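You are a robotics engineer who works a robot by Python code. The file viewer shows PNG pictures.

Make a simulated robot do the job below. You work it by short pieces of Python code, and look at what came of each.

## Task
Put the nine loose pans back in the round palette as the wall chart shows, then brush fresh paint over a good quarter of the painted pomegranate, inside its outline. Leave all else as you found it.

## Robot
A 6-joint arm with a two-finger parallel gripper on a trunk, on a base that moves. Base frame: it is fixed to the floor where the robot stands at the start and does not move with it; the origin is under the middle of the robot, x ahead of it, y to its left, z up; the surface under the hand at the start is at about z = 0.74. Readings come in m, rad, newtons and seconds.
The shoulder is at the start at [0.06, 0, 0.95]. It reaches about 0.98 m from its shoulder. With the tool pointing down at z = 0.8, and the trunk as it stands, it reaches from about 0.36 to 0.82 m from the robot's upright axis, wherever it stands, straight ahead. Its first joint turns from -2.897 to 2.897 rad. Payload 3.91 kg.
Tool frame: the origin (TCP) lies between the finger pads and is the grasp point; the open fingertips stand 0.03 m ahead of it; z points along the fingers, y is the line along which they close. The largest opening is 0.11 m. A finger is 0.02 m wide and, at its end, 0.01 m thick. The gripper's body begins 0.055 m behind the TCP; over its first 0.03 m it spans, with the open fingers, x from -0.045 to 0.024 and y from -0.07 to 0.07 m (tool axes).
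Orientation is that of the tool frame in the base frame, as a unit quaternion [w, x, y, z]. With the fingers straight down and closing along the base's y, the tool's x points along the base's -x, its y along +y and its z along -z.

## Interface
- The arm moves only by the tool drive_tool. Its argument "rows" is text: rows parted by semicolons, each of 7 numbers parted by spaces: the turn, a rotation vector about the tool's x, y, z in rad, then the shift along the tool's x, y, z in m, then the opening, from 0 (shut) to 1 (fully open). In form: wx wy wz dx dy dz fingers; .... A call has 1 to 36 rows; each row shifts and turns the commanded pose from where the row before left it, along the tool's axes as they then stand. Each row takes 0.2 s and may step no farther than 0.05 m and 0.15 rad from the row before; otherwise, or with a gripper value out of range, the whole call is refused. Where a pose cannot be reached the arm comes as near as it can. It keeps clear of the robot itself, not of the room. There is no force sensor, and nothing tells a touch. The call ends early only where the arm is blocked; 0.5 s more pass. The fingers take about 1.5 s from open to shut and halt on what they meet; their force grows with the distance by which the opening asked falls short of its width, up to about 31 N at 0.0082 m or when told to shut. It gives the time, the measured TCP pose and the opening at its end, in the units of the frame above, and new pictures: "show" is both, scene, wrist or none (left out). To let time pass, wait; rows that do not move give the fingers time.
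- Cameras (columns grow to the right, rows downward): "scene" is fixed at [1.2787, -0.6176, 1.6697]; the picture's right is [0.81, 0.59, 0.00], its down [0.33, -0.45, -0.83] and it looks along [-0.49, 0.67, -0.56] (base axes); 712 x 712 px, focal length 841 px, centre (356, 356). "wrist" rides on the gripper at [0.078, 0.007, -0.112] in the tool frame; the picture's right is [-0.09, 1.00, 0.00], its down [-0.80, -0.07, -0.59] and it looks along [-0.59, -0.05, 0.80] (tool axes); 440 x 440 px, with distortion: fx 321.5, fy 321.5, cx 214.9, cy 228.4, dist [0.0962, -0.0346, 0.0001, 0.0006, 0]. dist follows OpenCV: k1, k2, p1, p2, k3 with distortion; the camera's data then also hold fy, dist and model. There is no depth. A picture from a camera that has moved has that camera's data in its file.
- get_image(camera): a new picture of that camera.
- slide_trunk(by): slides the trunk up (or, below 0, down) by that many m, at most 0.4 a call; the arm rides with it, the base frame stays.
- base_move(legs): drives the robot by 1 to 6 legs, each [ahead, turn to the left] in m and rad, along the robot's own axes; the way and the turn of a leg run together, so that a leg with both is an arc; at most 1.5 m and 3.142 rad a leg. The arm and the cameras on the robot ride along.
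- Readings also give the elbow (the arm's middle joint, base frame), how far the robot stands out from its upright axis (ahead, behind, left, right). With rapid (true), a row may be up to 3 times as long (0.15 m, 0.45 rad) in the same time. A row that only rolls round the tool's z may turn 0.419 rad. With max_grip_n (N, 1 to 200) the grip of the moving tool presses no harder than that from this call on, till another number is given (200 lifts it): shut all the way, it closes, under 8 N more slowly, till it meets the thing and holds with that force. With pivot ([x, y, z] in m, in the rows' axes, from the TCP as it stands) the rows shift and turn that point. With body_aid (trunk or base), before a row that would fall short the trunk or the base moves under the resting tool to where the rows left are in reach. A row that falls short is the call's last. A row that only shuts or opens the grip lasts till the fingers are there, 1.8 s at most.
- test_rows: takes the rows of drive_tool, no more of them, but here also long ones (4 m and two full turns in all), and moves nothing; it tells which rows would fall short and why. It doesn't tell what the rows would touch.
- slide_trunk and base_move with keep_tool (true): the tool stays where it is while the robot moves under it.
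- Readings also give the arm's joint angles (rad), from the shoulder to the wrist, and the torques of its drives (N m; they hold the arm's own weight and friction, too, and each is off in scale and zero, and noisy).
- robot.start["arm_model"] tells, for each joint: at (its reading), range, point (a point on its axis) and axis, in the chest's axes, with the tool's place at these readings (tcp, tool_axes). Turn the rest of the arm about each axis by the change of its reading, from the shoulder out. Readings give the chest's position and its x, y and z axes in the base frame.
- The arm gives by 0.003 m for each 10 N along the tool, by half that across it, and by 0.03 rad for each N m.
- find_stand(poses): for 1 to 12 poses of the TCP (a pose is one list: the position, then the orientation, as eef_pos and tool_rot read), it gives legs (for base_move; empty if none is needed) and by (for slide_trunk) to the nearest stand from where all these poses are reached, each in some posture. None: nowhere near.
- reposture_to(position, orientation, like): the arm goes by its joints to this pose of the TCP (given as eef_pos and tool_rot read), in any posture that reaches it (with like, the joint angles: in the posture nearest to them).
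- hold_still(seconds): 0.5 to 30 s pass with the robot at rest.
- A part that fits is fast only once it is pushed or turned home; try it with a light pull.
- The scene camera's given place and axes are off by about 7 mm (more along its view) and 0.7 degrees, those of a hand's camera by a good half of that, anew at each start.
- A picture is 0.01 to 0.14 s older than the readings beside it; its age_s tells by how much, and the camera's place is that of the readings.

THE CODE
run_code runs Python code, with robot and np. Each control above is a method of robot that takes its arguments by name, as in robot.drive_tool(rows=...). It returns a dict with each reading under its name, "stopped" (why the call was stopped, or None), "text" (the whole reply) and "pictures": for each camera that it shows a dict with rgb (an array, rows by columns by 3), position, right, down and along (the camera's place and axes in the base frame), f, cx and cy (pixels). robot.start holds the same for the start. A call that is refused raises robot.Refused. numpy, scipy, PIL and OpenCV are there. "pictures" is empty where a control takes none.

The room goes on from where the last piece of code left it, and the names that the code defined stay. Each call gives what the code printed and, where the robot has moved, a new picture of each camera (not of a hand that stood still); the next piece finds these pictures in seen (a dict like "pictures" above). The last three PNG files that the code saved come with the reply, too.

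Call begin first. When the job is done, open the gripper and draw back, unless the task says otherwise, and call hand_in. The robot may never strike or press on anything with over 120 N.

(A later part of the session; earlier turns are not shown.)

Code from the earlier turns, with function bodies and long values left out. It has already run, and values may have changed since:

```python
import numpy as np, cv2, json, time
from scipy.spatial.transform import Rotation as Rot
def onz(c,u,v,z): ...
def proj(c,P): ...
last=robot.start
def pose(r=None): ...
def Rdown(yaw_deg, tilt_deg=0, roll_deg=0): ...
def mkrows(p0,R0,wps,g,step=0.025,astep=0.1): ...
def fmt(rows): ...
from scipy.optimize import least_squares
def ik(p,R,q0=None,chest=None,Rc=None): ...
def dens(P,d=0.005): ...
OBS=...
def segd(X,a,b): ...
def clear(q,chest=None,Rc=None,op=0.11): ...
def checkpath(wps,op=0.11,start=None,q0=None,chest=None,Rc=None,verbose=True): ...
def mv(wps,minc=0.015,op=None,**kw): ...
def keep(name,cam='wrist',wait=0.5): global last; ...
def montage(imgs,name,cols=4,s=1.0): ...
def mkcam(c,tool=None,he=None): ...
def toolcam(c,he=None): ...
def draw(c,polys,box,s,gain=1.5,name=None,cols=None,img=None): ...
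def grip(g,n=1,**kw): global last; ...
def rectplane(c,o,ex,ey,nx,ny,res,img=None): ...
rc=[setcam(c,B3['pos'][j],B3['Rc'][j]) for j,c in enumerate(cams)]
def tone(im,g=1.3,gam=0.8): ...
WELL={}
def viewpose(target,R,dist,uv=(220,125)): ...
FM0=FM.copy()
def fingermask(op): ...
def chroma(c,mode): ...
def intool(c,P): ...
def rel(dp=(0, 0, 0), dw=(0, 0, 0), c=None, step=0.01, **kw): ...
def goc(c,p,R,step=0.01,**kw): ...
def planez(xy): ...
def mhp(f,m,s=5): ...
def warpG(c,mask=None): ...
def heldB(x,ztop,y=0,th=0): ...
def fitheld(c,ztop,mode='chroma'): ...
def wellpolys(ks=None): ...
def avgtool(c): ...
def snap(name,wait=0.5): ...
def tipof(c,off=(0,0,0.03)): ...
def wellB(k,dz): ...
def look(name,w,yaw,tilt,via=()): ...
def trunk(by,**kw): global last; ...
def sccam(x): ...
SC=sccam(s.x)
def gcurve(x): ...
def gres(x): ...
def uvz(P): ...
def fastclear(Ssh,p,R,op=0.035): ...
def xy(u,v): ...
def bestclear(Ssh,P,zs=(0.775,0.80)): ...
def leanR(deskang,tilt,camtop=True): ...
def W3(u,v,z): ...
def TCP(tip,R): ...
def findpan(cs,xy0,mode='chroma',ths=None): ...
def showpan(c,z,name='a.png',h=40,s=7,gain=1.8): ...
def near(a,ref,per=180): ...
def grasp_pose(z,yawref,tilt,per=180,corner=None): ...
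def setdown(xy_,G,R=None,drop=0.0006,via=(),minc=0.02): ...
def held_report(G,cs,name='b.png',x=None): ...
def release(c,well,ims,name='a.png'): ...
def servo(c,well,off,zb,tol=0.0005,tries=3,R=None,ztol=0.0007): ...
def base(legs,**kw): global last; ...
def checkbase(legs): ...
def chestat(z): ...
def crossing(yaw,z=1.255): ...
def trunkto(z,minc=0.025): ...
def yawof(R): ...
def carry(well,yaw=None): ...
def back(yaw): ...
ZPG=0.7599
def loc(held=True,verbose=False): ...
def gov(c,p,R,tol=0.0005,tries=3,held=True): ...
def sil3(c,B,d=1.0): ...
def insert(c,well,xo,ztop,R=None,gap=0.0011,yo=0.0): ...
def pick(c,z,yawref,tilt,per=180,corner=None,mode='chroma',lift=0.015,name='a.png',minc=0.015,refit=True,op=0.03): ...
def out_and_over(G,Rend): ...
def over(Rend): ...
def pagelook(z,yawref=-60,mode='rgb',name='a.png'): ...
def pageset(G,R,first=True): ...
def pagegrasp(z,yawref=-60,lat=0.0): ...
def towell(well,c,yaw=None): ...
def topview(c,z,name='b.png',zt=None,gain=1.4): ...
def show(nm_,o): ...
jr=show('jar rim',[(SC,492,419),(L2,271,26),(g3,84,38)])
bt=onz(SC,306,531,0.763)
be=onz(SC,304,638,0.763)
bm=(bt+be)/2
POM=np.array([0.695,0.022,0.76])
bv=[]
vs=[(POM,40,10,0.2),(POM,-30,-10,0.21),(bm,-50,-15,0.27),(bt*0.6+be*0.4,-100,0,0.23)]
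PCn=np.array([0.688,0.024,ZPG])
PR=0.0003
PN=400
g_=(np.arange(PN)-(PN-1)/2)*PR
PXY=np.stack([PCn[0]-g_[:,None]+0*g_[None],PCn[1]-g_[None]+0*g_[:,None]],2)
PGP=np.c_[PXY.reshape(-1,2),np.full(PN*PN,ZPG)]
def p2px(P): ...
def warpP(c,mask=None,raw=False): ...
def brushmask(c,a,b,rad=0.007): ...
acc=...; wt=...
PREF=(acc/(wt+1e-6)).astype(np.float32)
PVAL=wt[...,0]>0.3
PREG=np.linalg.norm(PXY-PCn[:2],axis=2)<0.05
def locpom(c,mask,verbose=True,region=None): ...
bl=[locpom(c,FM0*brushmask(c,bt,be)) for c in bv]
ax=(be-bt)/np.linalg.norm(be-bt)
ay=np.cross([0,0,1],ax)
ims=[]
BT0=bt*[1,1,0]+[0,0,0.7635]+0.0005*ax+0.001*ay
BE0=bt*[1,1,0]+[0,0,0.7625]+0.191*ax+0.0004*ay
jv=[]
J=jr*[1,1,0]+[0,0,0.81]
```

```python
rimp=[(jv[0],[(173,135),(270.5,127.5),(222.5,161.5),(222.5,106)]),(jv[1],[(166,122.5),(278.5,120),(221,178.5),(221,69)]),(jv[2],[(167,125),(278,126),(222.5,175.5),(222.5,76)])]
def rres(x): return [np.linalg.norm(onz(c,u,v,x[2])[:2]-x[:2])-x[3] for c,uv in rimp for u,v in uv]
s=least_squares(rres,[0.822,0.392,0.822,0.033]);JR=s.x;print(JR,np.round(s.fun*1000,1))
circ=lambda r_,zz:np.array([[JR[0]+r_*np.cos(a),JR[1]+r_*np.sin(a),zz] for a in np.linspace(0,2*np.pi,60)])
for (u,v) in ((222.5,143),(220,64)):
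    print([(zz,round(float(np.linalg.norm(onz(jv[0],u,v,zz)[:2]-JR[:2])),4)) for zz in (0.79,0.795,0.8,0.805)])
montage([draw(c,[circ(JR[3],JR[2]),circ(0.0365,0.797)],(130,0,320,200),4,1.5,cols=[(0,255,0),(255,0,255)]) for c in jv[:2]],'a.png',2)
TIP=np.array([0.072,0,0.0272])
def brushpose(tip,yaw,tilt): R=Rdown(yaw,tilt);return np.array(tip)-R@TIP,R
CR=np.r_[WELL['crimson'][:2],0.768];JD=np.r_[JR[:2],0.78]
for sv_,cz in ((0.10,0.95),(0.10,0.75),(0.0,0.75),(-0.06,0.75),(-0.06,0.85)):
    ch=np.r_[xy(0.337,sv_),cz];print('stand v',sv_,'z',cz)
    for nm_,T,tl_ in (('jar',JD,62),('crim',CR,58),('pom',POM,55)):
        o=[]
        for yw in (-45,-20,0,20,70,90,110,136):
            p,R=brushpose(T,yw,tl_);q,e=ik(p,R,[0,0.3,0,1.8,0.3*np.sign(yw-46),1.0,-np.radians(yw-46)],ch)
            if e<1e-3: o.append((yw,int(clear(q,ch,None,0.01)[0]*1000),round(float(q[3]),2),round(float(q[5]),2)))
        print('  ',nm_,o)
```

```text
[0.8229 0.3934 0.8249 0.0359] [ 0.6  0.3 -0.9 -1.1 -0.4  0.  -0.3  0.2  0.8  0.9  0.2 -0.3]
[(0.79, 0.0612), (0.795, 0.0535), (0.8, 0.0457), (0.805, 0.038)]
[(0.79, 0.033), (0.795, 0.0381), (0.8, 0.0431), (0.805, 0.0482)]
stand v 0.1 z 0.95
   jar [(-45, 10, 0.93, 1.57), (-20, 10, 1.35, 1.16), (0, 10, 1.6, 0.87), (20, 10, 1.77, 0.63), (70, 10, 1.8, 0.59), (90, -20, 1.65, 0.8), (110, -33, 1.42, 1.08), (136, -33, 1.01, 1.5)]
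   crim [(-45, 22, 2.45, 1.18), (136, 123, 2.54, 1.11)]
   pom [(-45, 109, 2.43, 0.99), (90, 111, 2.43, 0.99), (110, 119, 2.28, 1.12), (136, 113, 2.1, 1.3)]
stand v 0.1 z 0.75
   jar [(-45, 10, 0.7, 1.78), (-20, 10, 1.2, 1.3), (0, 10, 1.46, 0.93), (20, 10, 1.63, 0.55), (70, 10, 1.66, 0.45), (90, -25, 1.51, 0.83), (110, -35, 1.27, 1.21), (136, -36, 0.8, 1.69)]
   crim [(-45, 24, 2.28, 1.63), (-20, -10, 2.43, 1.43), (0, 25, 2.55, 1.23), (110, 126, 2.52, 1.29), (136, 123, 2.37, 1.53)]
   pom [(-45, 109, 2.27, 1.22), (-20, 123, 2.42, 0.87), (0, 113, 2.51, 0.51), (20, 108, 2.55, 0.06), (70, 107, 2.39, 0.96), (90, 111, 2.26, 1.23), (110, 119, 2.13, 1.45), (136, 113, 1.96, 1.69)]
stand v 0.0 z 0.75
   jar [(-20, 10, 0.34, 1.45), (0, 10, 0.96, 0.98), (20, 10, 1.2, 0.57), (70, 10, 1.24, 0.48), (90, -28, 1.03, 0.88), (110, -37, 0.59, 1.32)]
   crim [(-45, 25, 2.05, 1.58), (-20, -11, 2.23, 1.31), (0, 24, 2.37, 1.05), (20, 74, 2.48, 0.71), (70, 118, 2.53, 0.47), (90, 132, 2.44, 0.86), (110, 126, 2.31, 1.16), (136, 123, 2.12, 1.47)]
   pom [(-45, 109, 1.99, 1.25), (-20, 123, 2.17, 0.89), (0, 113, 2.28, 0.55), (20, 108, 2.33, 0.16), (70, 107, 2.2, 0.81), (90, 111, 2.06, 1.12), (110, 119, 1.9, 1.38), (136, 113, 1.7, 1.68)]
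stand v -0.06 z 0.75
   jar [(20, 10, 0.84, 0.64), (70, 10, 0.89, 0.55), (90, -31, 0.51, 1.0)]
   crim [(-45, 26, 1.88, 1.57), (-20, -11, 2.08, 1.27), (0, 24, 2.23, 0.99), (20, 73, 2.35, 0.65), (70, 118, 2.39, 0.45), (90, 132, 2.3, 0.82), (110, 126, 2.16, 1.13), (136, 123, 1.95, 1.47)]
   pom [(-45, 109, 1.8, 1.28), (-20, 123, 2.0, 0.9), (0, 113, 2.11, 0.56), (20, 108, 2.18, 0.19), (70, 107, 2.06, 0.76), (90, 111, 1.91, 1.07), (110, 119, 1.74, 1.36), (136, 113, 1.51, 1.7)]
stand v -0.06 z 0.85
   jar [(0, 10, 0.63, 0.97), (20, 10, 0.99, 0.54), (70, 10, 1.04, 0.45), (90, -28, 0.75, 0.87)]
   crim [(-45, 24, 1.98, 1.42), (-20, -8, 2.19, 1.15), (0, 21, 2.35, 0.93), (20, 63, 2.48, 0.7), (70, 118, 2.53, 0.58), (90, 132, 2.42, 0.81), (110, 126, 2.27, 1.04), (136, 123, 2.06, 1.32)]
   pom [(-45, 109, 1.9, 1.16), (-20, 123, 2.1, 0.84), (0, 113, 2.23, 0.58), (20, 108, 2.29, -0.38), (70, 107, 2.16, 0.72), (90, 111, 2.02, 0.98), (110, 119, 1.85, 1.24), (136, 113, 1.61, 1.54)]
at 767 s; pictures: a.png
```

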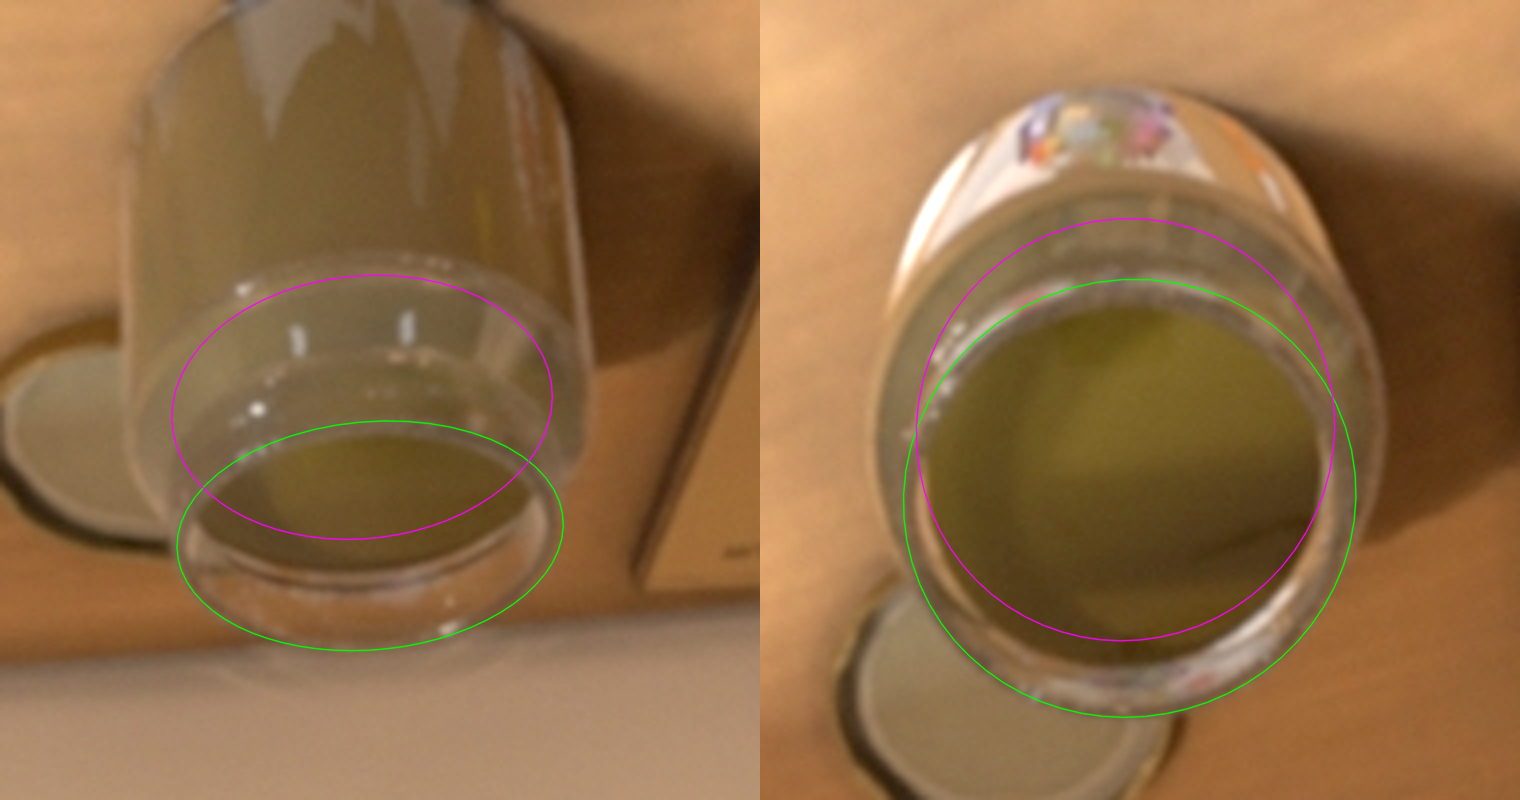

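```python
OBS['jar']=(np.array([[JR[0]+r_*np.cos(a),JR[1]+r_*np.sin(a),zz] for a in np.arange(0,6.28,0.2) for r_,zz in ((0.044,0.76),(0.044,0.78),(0.044,0.80),(0.034,0.823))]),0.003)
r=mv([(W3(0.29,0.66,0.98),Rdown(0)),(W3(0.33,0.52,1.05),Rdown(-20))],astep=0.12,minc=0.03)
assert checkbase([[-0.10,0]])>0.04
r=base([[-0.10,0]]);trunkto(0.77)
axb=(BE0-BT0)/np.linalg.norm(BE0-BT0);YB=np.degrees(np.arctan2(axb[1],axb[0]));GP0=BT0+0.068*axb;print(YB,GP0)
R=Rdown(YB)
r=mv([(W3(0.48,0.46,0.85),R),([GP0[0],GP0[1],0.81],R)],g=0.03/0.11,astep=0.12,minc=0.03)
def pmask(c,brush=None):
    m=fingermask(c['open'])
    return m*brushmask(c,*brush) if brush is not None else m
c=snap('h');c=locpom(c,pmask(c,(BT0,BE0)));cBR0=c
draw(c,[dens([BT0,BE0],0.01)[:14]],(100,0,360,270),4,1.2,'a.png');print(c['tool'][0])
```

```text
check: clearance (0.0634, 'f1', 'jar') ik err 0.0000 q_end [-0.03 -0.09  0.    2.02 -0.    1.22  1.18]
t=770.3 pos [0.5969 0.1482 1.0534] open 0.1098 stopped None q [-0.026, -0.093, 0.0, 2.014, -0.002, 1.223, 1.18] chestz 0.946
   err mm [-1.068  1.328  3.4  ] rot [-0.0036  0.0027 -0.0006]
base check (0.1523, 'body', 'lamphead') end uv [0.3371 0.0021] 46.29498984657052
t=771.9 pos [0.5262 0.075  1.052 ] open 0.1098 stopped None q [-0.026, -0.093, 0.0, 2.014, -0.002, 1.222, 1.18] chestz 0.9464
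  base [0.241, -0.2393, 0.806] uv [ 0.3395 -0.0059] deg 46.18039828754436 chest [0.2411, -0.2342, 0.9464]
trunk check (0.1262, 'cam', 'goose') tcp z -> 0.8756
t=774.6 pos [0.5278 0.0756 0.8762] open 0.1098 stopped None q [-0.026, -0.093, 0.0, 2.019, -0.002, 1.215, 1.182] chestz 0.7734
-52.42576500603511 [0.7369 0.0089 0.7631]
check: clearance (0.0674, 'wrist', 'lamphead') ik err 0.0000 q_end [ 0.39  0.28  0.    1.75 -0.    1.11  1.33]
t=777.3 pos [0.7347 0.0079 0.8086] open 0.0708 stopped None q [0.391, 0.278, 0.0, 1.759, 0.003, 1.101, 1.328] chestz 0.7734
   err mm [-2.1579 -1.0423 -1.4   ] rot [ 0.0045  0.     -0.0007]
  pom loc [ 2.   -0.26 -1.98 -0.37  0.71 -2.07] ncc 0.96
[0.7372 0.0075 0.8069]
at 779 s; pictures: scene, wrist, a.png
```

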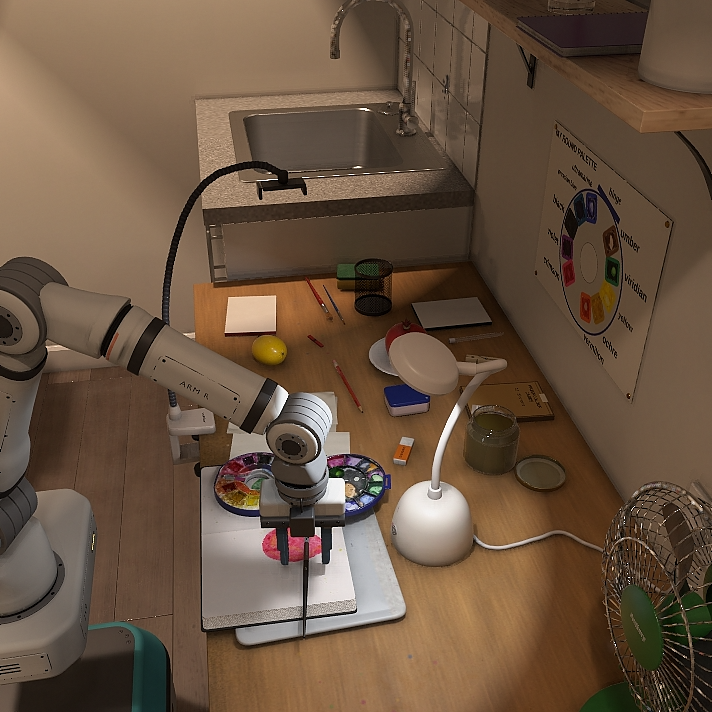

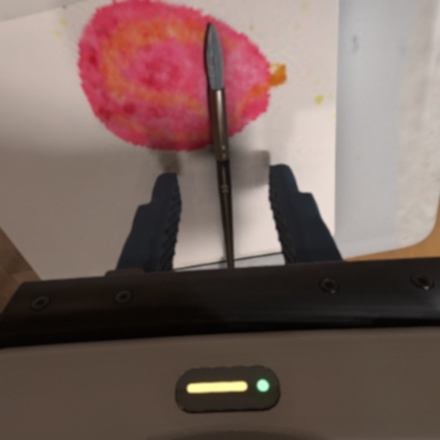

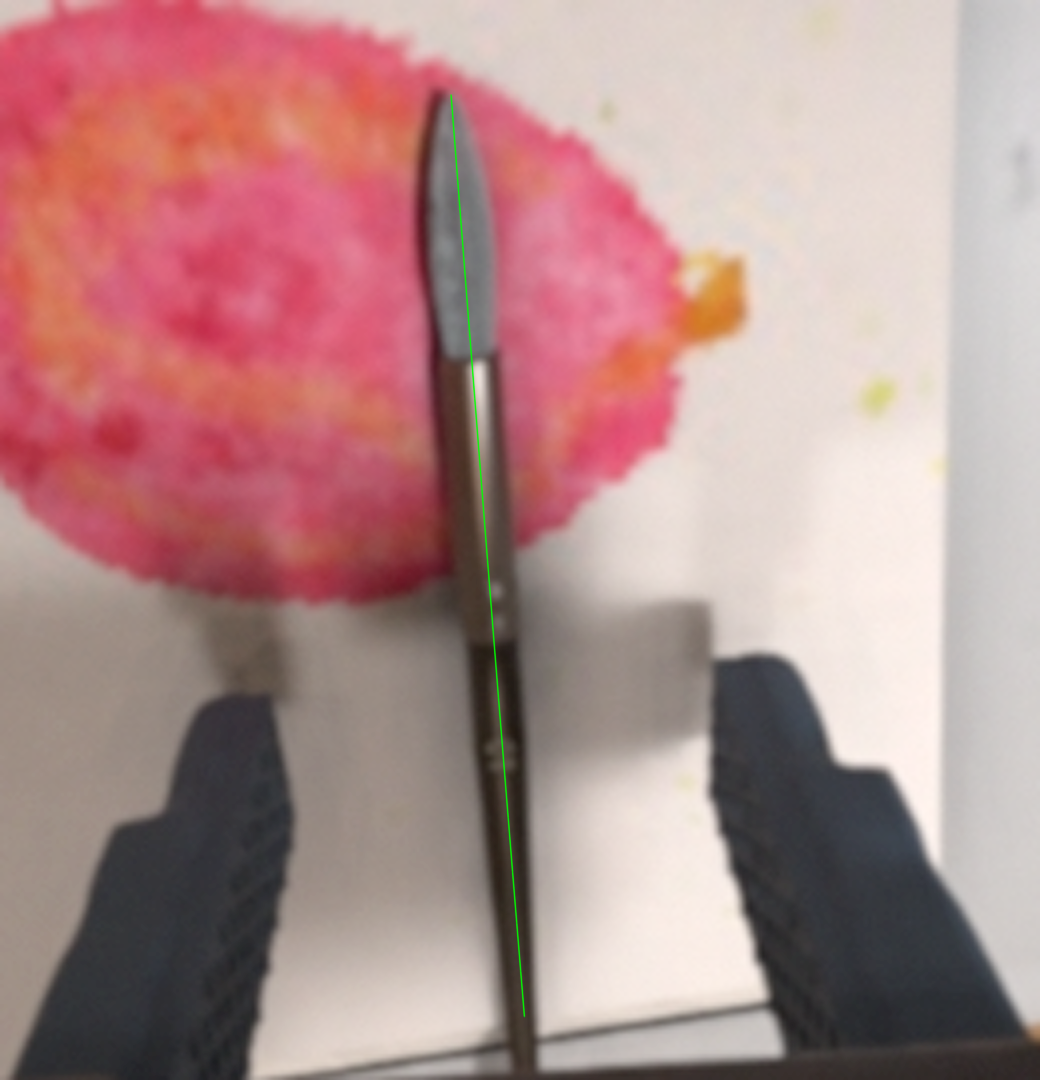

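```python
r=grip(0.022/0.11,2)
def lp(brush=None,verbose=False):
    c=snap('h');return locpom(c,pmask(c,brush),verbose)
c=lp((BT0,BE0));r=goc(c,[GP0[0],GP0[1],ZPG+0.034],R,step=0.005,quiet=True)
for k in range(7):
    c=lp((BT0,BE0));print(np.round(tipof(c)-[GP0[0],GP0[1],ZPG],4)*1000,'read z',round((c['avg'][0][2]-0.03-ZPG)*1000,1),'tq',last['joint torques'][1],last['joint torques'][3])
    h=tipof(c)[2]-ZPG
    if h<0.0005: break
    e=tipof(c)-GP0
    r=rel([-0.6*e[0],-0.6*e[1],-min(0.0015,max(0.0006,h-0.0006))],c=c,quiet=True)
draw(c,[dens([BT0,BE0],0.01)[:14]],(100,0,360,270),4,1.2,'a.png')
```

```text
[ 0.  -0.4  3.5] read z 5.2 tq -20.97 -7.08
[ 0.1 -0.4  2.3] read z 3.4 tq -20.54 -6.68
[-0.4  0.5  1.2] read z 3.0 tq -21.46 -6.71
[ 0.2 -0.3 -0.1] read z 2.0 tq -21.29 -7.29
at 786 s; pictures: scene, wrist, a.png
```

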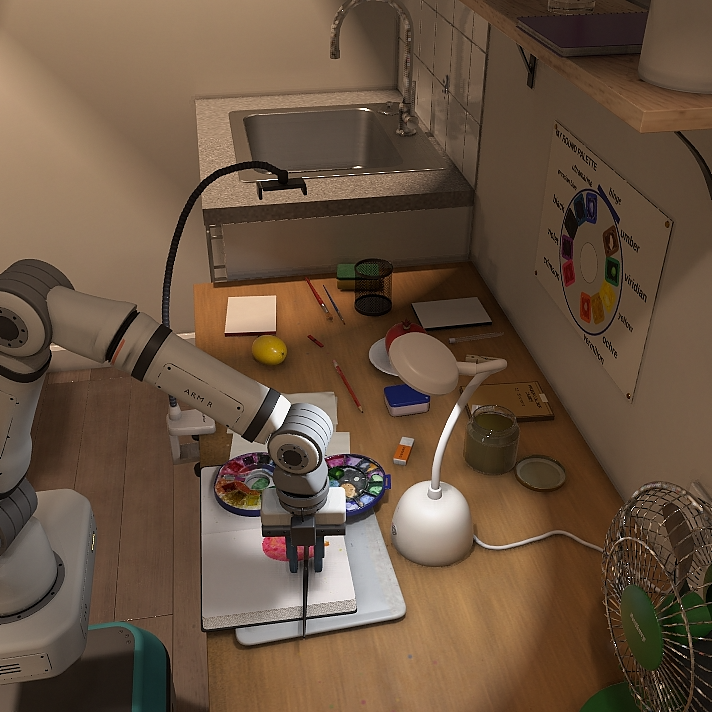

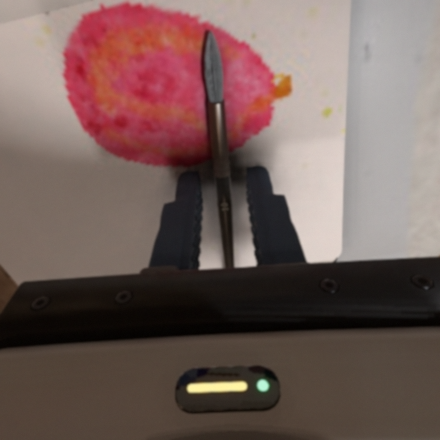

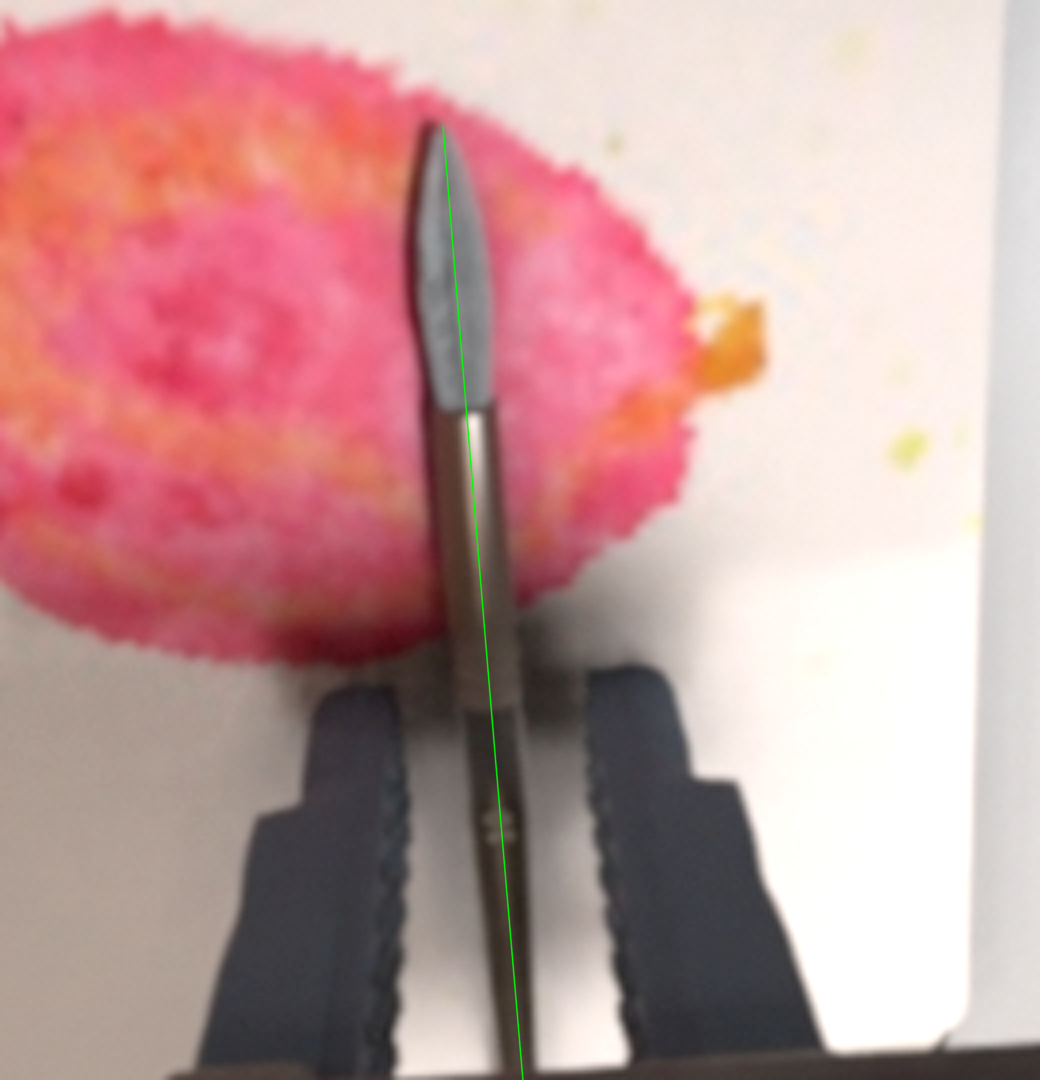

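```python
c=snap('cur')
print(pose())
print({k:(v if k not in('text','pictures') else None) for k,v in last.items()})
```

```text
(array([0.736 , 0.0097, 0.7911]), array([[-0.6093,  0.793 , -0.0036],
       [ 0.793 ,  0.6093,  0.0018],
       [ 0.0036, -0.0018, -1.    ]]))
{'stopped': None, 'text': None, 'time': 786.8, 'eef_pos': [0.736, 0.0097, 0.7911], 'tool_rot': [-0.002, 0.442, 0.897, 0.0], 'opening': 0.0227, 'joint angles': [0.387, 0.298, 0.0, 1.782, 0.002, 1.063, 1.332], 'joint torques': [-0.29, -20.82, 0.45, -6.84, 0.23, 0.03, 0.01], 'elbow': [0.4228, -0.1271, 1.1447], 'trunk travel left (down, up)': [-0.195, 0.415], 'robot x, y, heading': [0.2413, -0.239, 0.806], 'stands out': [0.577, 0.26, 0.263, 0.263], 'chest position': [0.2418, -0.2327, 0.7734], 'chest axes': [[0.6939, 0.7201, -0.0001], [-0.7201, 0.6939, 0.0], [0.0001, 0.0001, 1.0]], 'pictures': None}
at 787 s; pictures: scene, wrist
```

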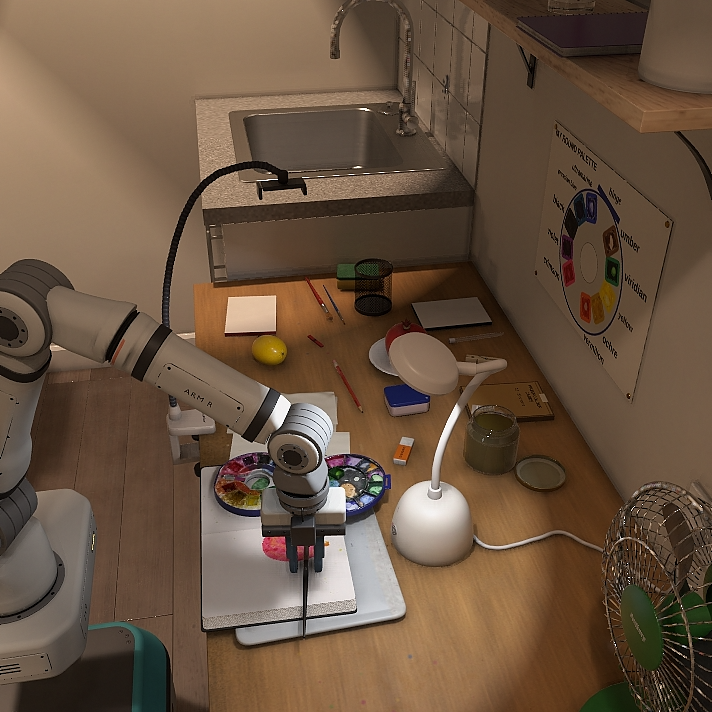

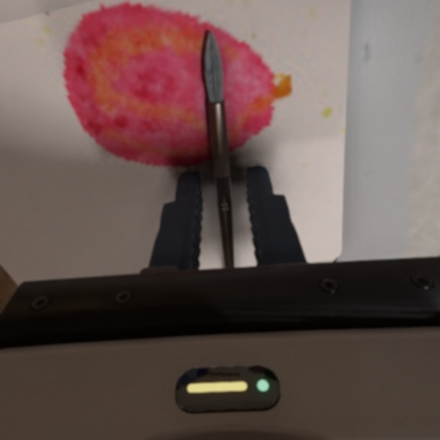

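```python
rel((0,0,-0.0008),c=c)
print(last['joint torques'])
c=snap('pre_b')
grip(0.08,3,max_grip_n=10);print(last['opening'],last['joint torques'])
grip(0.0,4,max_grip_n=28);print(last['opening'],last['joint torques'],last['eef_pos'])
c=snap('grip_b');cgb=c
print(c['tool'])
```

```text
t=787.0 pos [0.736  0.0097 0.7911] open 0.0227 stopped None q [0.387, 0.298, 0.0, 1.782, 0.002, 1.063, 1.332] chestz 0.7734
   err mm [0.1031 0.3343 0.0324] rot [-0.0001  0.0002  0.0009]
[-0.55, -21.34, 0.55, -6.55, 0.22, 0.11, -0.01]
0.009 [0.02, -20.64, 0.66, -7.06, 0.34, 0.01, -0.04]
0.0065 [0.06, -20.21, 0.99, -6.78, 0.15, 0.13, -0.03] [0.7362, 0.0098, 0.7899]
(array([0.7359, 0.0096, 0.7906]), array([[-0.6154,  0.7882,  0.0022],
       [ 0.7882,  0.6154, -0.0048],
       [-0.0051, -0.0012, -1.    ]]))
at 791 s; pictures: scene, wrist
```

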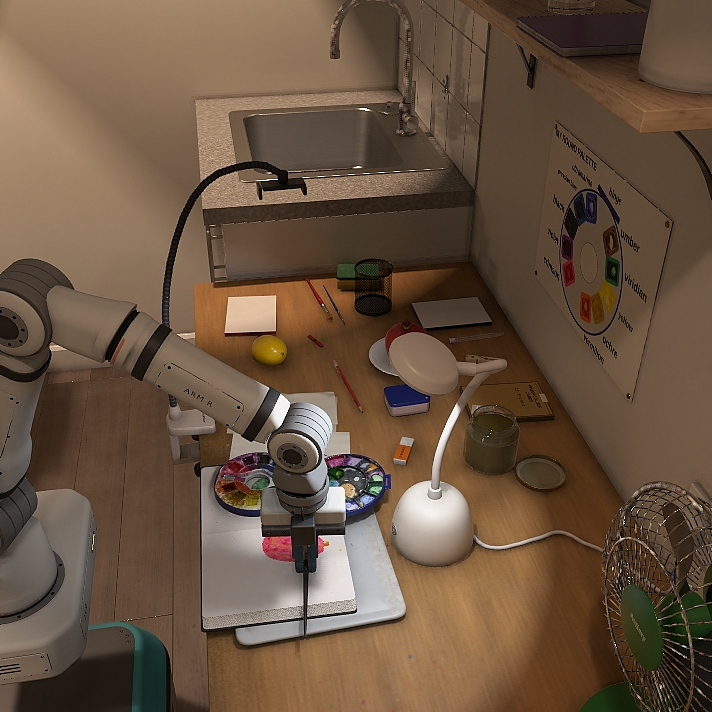

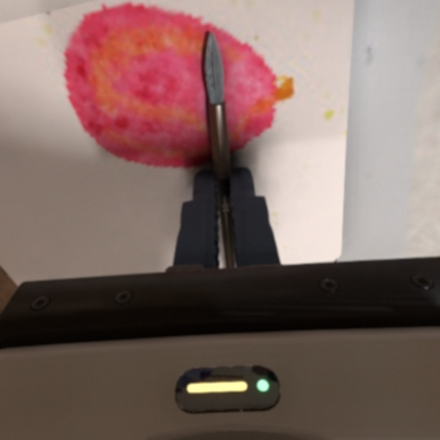

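```python
BGRASP=cgb['tool']
rel((0,0,0.008),c=cgb,step=0.004)
c1=snap('b_l1')
rel((0,0,0.03),c=c1)
c2=snap('b_l2')
print(last['opening'])
from PIL import Image
im=np.hstack([cv2.resize(cc['rgb'][0:280,150:290],None,fx=3,fy=3,interpolation=cv2.INTER_CUBIC) for cc in (cgb,c1,c2)])
Image.fromarray(im).save('b.png')
```

```text
t=792.3 pos [0.7352 0.0089 0.7979] open 0.0065 stopped None q [0.384, 0.29, 0.0, 1.773, -0.007, 1.079, 1.33] chestz 0.7734
   err mm [-0.695  -0.697  -0.6825] rot [-0.0006  0.0003  0.0012]
t=793.8 pos [0.7374 0.0098 0.829 ] open 0.0065 stopped None q [0.386, 0.264, 0.0, 1.723, -0.005, 1.155, 1.328] chestz 0.7734
   err mm [1.5563 0.1547 0.5478] rot [0.0003 0.0004 0.0012]
0.0065
at 794 s; pictures: scene, wrist, b.png
```

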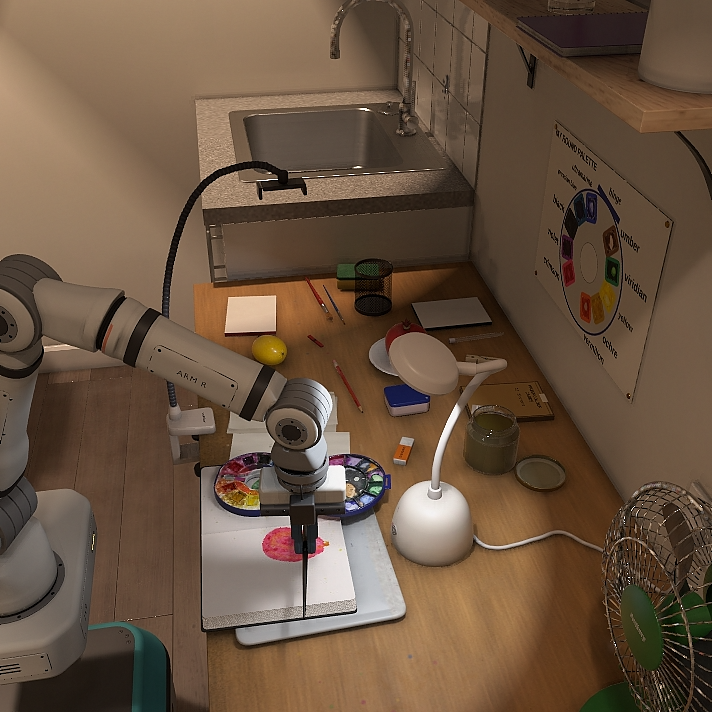

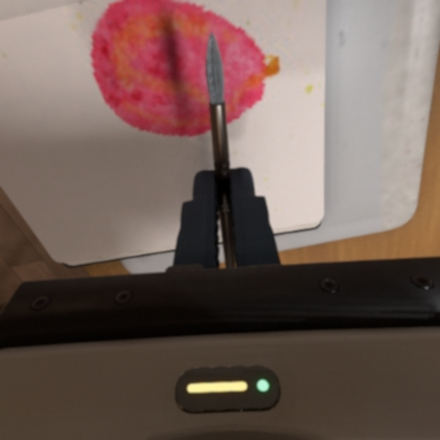

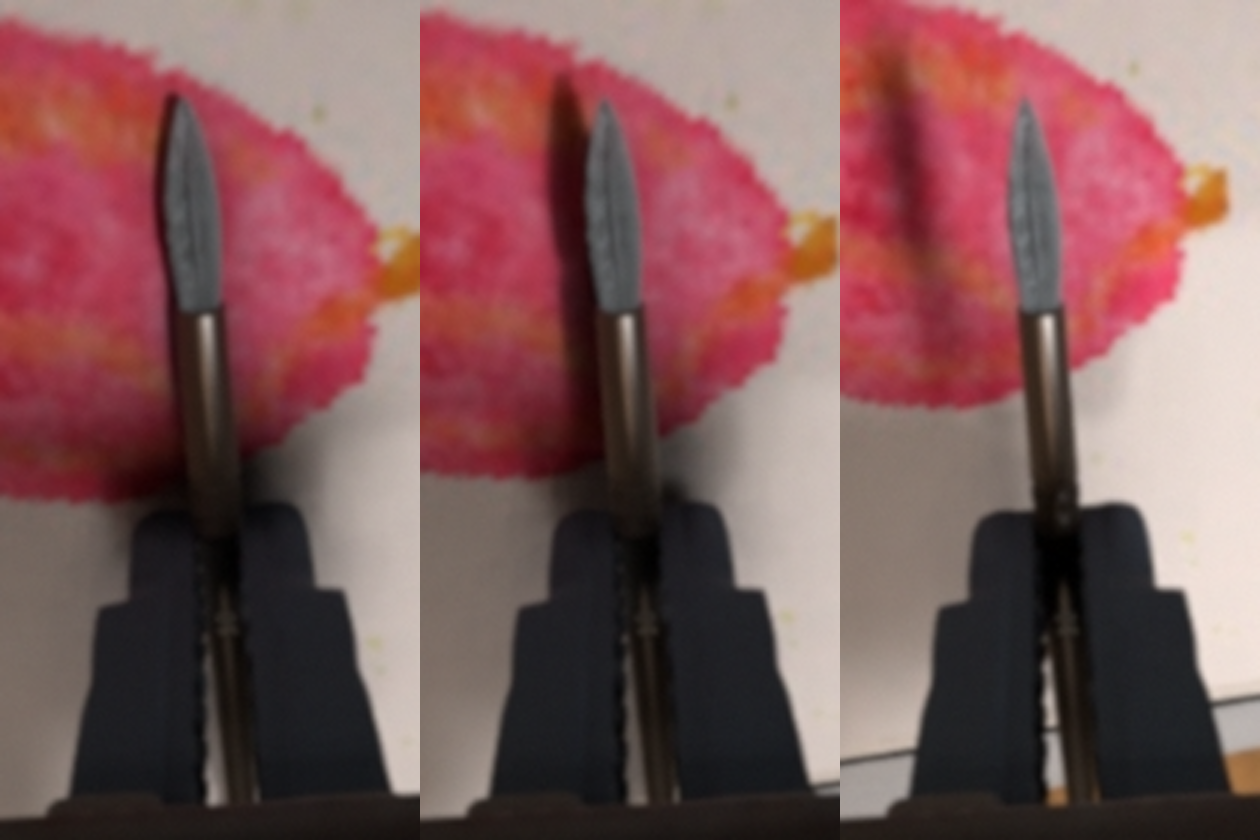

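```python
tc=toolcam(c2)
for nm,uv in (('tip',(211.3,32.5)),('tuftbase',(217.2,103.5)),('ferr',(221.6,170))):
    print(nm,[np.round(onz(tc,uv[0],uv[1],z)*1000,1) for z in (0.025,0.027,0.029)])
print(np.round(intool(cgb,BT0)*1000,1),np.round(intool(cgb,BE0)*1000,1))
cl=locpom(cgb,pmask(cgb,(BT0,BE0)))
print(np.round(intool(cl,BT0)*1000,1),np.round(intool(cl,BE0)*1000,1),cl['tool'])
s=keep('sb','scene',0)
S=dict(SC);S['rgb']=s['rgb']
p,R=c2['tool']
ax=np.array([p+R@np.array([x,0,0.027]) for x in (0.068,-0.122)])
print(proj(S,ax))
draw(S,[ax+np.array([0.004,0.004,0])],(250,480,370,660),6,1.2,'s.png')
```

```text
tip [array([68. ,  0.2, 25. ]), array([67.8,  0.1, 27. ]), array([67.6,  0.1, 29. ])]
tuftbase [array([42.5,  0.3, 25. ]), array([41.9,  0.3, 27. ]), array([41.3,  0.2, 29. ])]
ferr [array([11. , -0.1, 25. ]), array([10. , -0.1, 27. ]), array([ 9. , -0.2, 29. ])]
[67.   0.9 26.7] [-123.5   -0.5   28.7]
  pom loc [ 0.62 -0.61 -1.31 -0.39  0.81 -1.32] ncc 0.96
[67.9  0.7 25.4] [-122.6   -0.4   27.3] (array([0.7365, 0.0089, 0.7892]), array([[-0.6144,  0.789 ,  0.0014],
       [ 0.789 ,  0.6143, -0.0051],
       [-0.0049, -0.0021, -1.    ]]))
[[305.7746 512.1293]
 [304.2192 618.3774]]
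at 794 s; pictures: s.png
```

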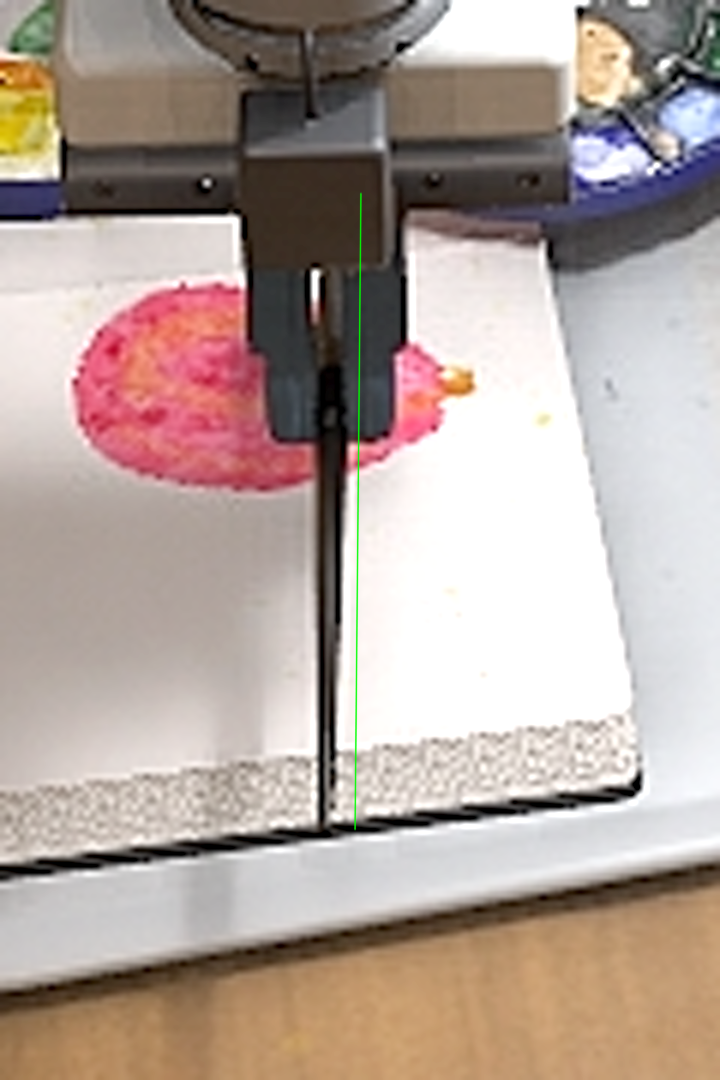

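```python
TIP=np.array([0.0679,0.0002,0.0262]);TAIL=np.array([-0.122,0,0.027])
def bcheck(wps,start=None,skip=()):
    p,R=start or pose();worst=(9,'');zmin=9
    for p1,R1 in wps:
        wv=Rot.from_matrix(R.T@R1).as_rotvec();N=max(1,int(max(np.linalg.norm(p1-p)/0.005,np.linalg.norm(wv)/0.04)))
        for k in range(1,N+1):
            pp=p+(p1-p)*k/N;RR=R@Rot.from_rotvec(wv*k/N).as_matrix();a=pp+RR@TIP;b=pp+RR@TAIL;zmin=min(zmin,a[2],b[2])
            for o,(X,ro) in OBS.items():
                if o in skip: continue
                d=segd(X,a,b).min()-0.004-ro
                if d<worst[0]: worst=(round(float(d),4),o)
        p,R=p1,R1
    return worst,round(zmin,4)
p,R=pose()
POM=np.array([0.690,0.024,ZPG])
for yaw in (-52.4,0,45,90):
  for tl in (0,15):
    Rv=Rdown(yaw,tl);pv=viewpose(POM,Rv,0.21,(125,110))
    print(yaw,tl,pv,bcheck([(pv,Rv)]));checkpath([(pv,Rv)],op=0.01)
```

```text
-52.4 0 [0.7524 0.0337 0.8342] ((0.0932, 'lampbase'), np.float64(0.8036))
check: clearance (0.0333, 'wrist', 'lamphead') ik err 0.0000 q_end [ 0.36  0.32  0.    1.63 -0.    1.19  1.36]
-52.4 15 [0.74   0.0498 0.8395] ((0.0911, 'lampbase'), np.float64(0.7967))
check: clearance (0.0428, 'wrist', 'lamphead') ik err 0.0000 q_end [ 0.22  0.3   0.    1.67 -0.28  1.17  1.61]
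0 0 [0.7204 0.0793 0.8342] ((0.0399, 'lampbase'), np.float64(0.8028))
check: clearance (0.0394, 'wrist', 'lamphead') ik err 0.0000 q_end [ 0.25  0.3   0.    1.65 -0.    1.18  0.55]
0 15 [0.7001 0.0793 0.8395] ((0.0595, 'lampbase'), np.float64(0.7967))
check: clearance (0.0611, 'wrist', 'lamphead') ik err 0.0000 q_end [ 0.17  0.16  0.    1.85 -0.19  0.92  0.74]
45 0 [0.6724 0.0846 0.8342] ((0.0092, 'lampbase'), np.float64(0.8027))
check: clearance (0.0589, 'wrist', 'lamphead') ik err 0.0000 q_end [ 0.19  0.22  0.    1.78 -0.    1.15 -0.17]
45 15 [0.658  0.0703 0.8395] ((0.0408, 'lampbase'), np.float64(0.7967))
check: clearance (0.0627, 'wrist', 'lamphead') ik err 0.0000 q_end [ 0.22  0.05  0.    1.99  0.07  0.85 -0.24]
90 0 [0.6347 0.0544 0.8342] ((0.0353, 'lampbase'), np.float64(0.8026))
check: clearance (0.0604, 'wrist', 'lamphead') ik err 0.0000 q_end [ 0.2   0.1   0.    1.92 -0.    1.12 -0.96]
90 15 [0.6347 0.0341 0.8395] ((0.0525, 'lampbase'), np.float64(0.7965))
check: clearance (0.0634, 'wrist', 'lamphead') ik err 0.0000 q_end [ 0.35  0.02  0.    2.03  0.28  1.   -1.26]
at 794 s; pictures: none, as the robot has not moved
```

```python
def held(c): p,R=c['tool'];return (p+R@(TIP+[0.002,0,0]),p+R@np.array([0,0,0.027]))
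def bmv(wps,minb=0.012,skip=(),zmin=0.785,**kw):
    if isinstance(wps,tuple): wps=[wps]
    w,z=bcheck(wps,skip=skip);print('brush',w,z);assert w[0]>minb and z>zmin
    return mv(wps,**kw)
VIEWS={}
Rv=Rdown(-52.4,0);VIEWS['A']=(viewpose(POM,Rv,0.2,(125,115)),Rv)
Rv=Rdown(90,12);VIEWS['B']=(viewpose(POM,Rv,0.2,(125,115)),Rv);VIEWS['C']=(viewpose(POM,Rv,0.2,(305,100)),Rv)
print(VIEWS['B'][0],VIEWS['C'][0])
bmv(VIEWS['A']);c=snap('refA');RA=locpom(c,pmask(c,held(c)))
Rm=Rdown(20,8)
bmv([(np.array([0.66,0.02,0.85]),Rm),VIEWS['B']]);c=snap('refB');RB=locpom(c,pmask(c,held(c)))
montage([RA['rgb'],RB['rgb']],'m.png',2,1.5)
```

```text
[0.637  0.0404 0.829 ] [0.7386 0.0386 0.8313]
brush (0.0932, 'lampbase') 0.7971
check: clearance (0.04, 'wrist', 'lamphead') ik err 0.0000 q_end [ 0.36  0.32  0.    1.66 -0.    1.16  1.36]
t=795.1 pos [0.7494 0.0314 0.8252] open 0.0065 stopped None q [0.358, 0.318, 0.0, 1.662, 0.003, 1.159, 1.361] chestz 0.7734
   err mm [-1.1466 -0.8322  1.0889] rot [ 0.0054 -0.0026 -0.0011]
  pom loc [ 0.91 -0.   -1.44 -1.31  0.79 -0.89] ncc 0.97
brush (0.0664, 'lampbase') 0.7893
check: clearance (0.0486, 'wrist', 'lamphead') ik err 0.0000 q_end [ 0.32  0.05  0.    2.02  0.22  0.99 -1.2 ]
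t=801.2 pos [0.6357 0.04   0.8287] open 0.0065 stopped None q [0.312, 0.047, 0.0, 2.018, 0.22, 0.988, -1.19] chestz 0.7734
   err mm [-1.3067 -0.405  -0.3326] rot [-0.0053  0.0003 -0.0028]
  pom loc [ 1.5   0.41 -2.46  1.29 -4.45 -0.08] ncc 0.97
at 802 s; pictures: scene, wrist, m.png
```

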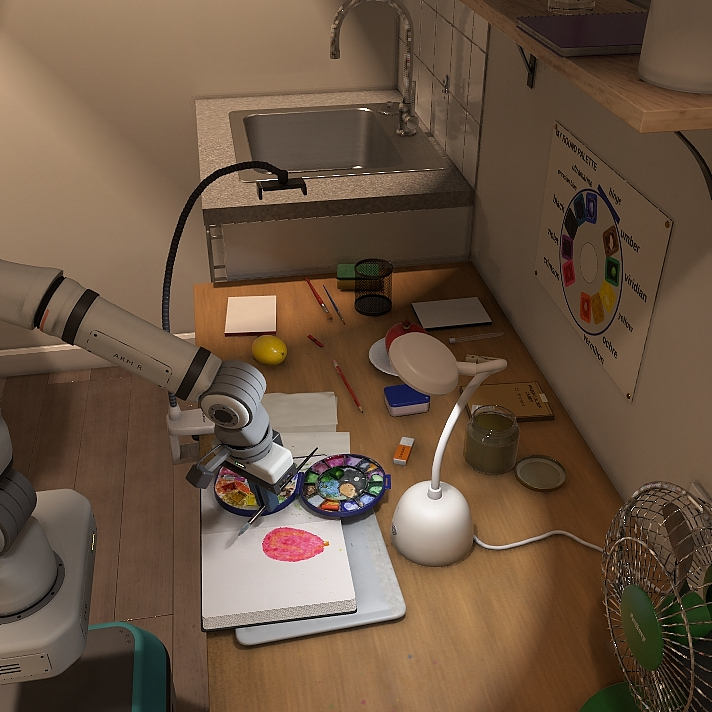

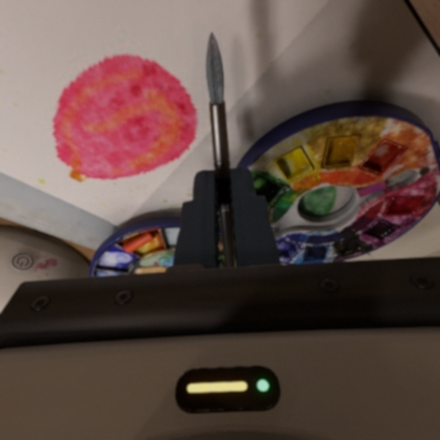

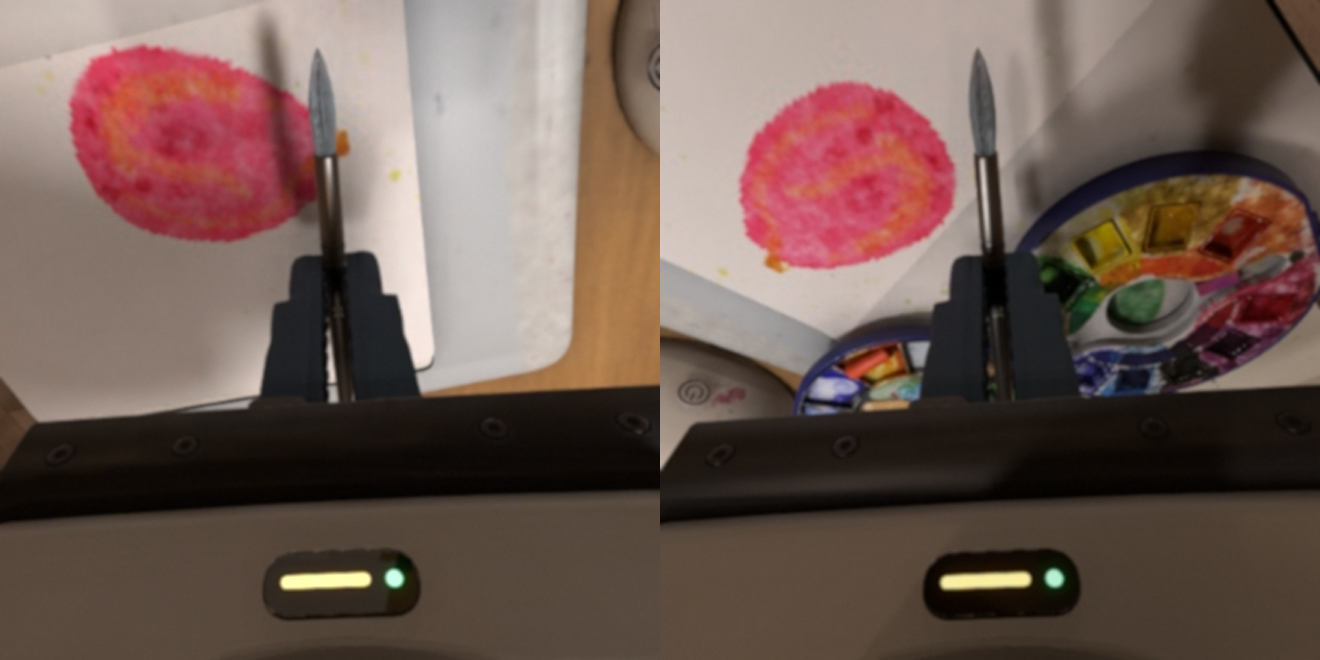

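```python
SREF=keep('sref','scene',0)
JR=np.array(JR[:2]);print(JR)
def jarpose(z,yaw,tilt,off=0.010):
    h=np.array([np.cos(np.radians(yaw)),np.sin(np.radians(yaw))])
    return brushpose(np.r_[JR-h*off,z],yaw,tilt)
for yaw in (30,46,60,75,90):
    w=[brushpose((0.60,0.10,0.86),yaw,40),brushpose((0.70,0.27,0.86),yaw,62),jarpose(0.85,yaw,62),jarpose(0.783,yaw,62)]
    print(yaw,bcheck(w[:3]),bcheck(w[3:],start=w[2]));checkpath(w[:3],op=0.01);checkpath(w,op=0.01)
```

```text
[0.8229 0.3934]
30 ((0.0215, 'jar'), np.float64(0.7916)) ((0.0129, 'jar'), np.float64(0.783))
check: clearance (0.0751, 'f2', 'jar') ik err 0.0000 q_end [-0.11  0.6   0.    1.25 -0.97  0.42  1.12]
check: clearance (0.0112, 'f2', 'jar') ik err 0.0000 q_end [-0.11  0.64  0.    1.36 -1.31  0.35  1.49]
46 ((0.0215, 'jar'), np.float64(0.7918)) ((0.0128, 'jar'), np.float64(0.783))
check: clearance (0.0716, 'body', 'lampneck') ik err 0.0000 q_end [-0.03  0.57  0.    1.3  -0.13  0.19  0.14]
check: clearance (0.0112, 'f2', 'jar') ik err 0.0000 q_end [-0.03  0.62  0.    1.4  -0.54  0.05  0.55]
60 ((0.0215, 'jar'), np.float64(0.7917)) ((0.0129, 'jar'), np.float64(0.783))
check: clearance (0.0568, 'body', 'lampneck') ik err 0.0000 q_end [ 0.05  0.58  0.    1.27  0.87  0.34 -0.98]
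check: clearance (0.0113, 'f2', 'jar') ik err 0.0000 q_end [ 0.05  0.63  0.    1.38  1.31  0.26 -1.44]
75 ((0.0216, 'jar'), np.float64(0.7916)) ((0.013, 'jar'), np.float64(0.783))
check: clearance (0.0205, 'wrist', 'lampneck') ik err 0.0000 q_end [ 0.11  0.64  0.    1.17  1.07  0.62 -1.29]
check: clearance (0.0104, 'wrist', 'lampneck') ik err 0.0000 q_end [ 0.11  0.69  0.    1.28  1.27  0.56 -1.55]
90 ((0.0217, 'jar'), np.float64(0.7916)) ((0.0128, 'jar'), np.float64(0.783))
check: clearance (-0.0247, 'wrist', 'lampneck') ik err 0.0000 q_end [ 0.17  0.75  0.    0.98  1.08  0.93 -1.4 ]
check: clearance (-0.0357, 'wrist', 'lampneck') ik err 0.0000 q_end [ 0.17  0.78  0.    1.1   1.19  0.87 -1.58]
at 802 s; pictures: none, as the robot has not moved
```

```python
JY,JT=62,60
w=[brushpose((0.62,0.03,0.84),85,30),brushpose((0.64,0.16,0.86),72,52),brushpose((0.72,0.28,0.86),JY,JT),jarpose(0.85,JY,JT)]
print(robot.test_rows(rows=fmt(mkrows(*pose(),w,0.0,0.045,0.14)[0][:36]))['text'])
bmv(w)
c=snap('j0');cj0=c
th=np.linspace(0,2*np.pi,60)
circ=lambda r,z:np.c_[JR[0]+r*np.cos(th),JR[1]+r*np.sin(th),np.full(60,z)]
draw(c,[circ(0.034,0.825)],(80,0,360,200),4,1.3,'j.png')
```

```text
every row is in reach
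brush (0.0217, 'jar') 0.7924
check: clearance (0.0536, 'body', 'lampneck') ik err 0.0000 q_end [ 0.05  0.6   0.    1.22  0.79  0.4  -0.92]
t=806.3 pos [0.8256 0.3945 0.9236] open 0.0065 stopped None q [0.052, 0.609, 0.0, 1.208, 0.78, 0.415, -0.904] chestz 0.7734
   err mm [1.9285 0.0321 1.6969] rot [-0.001   0.0034  0.0006]
at 807 s; pictures: scene, wrist, j.png
```

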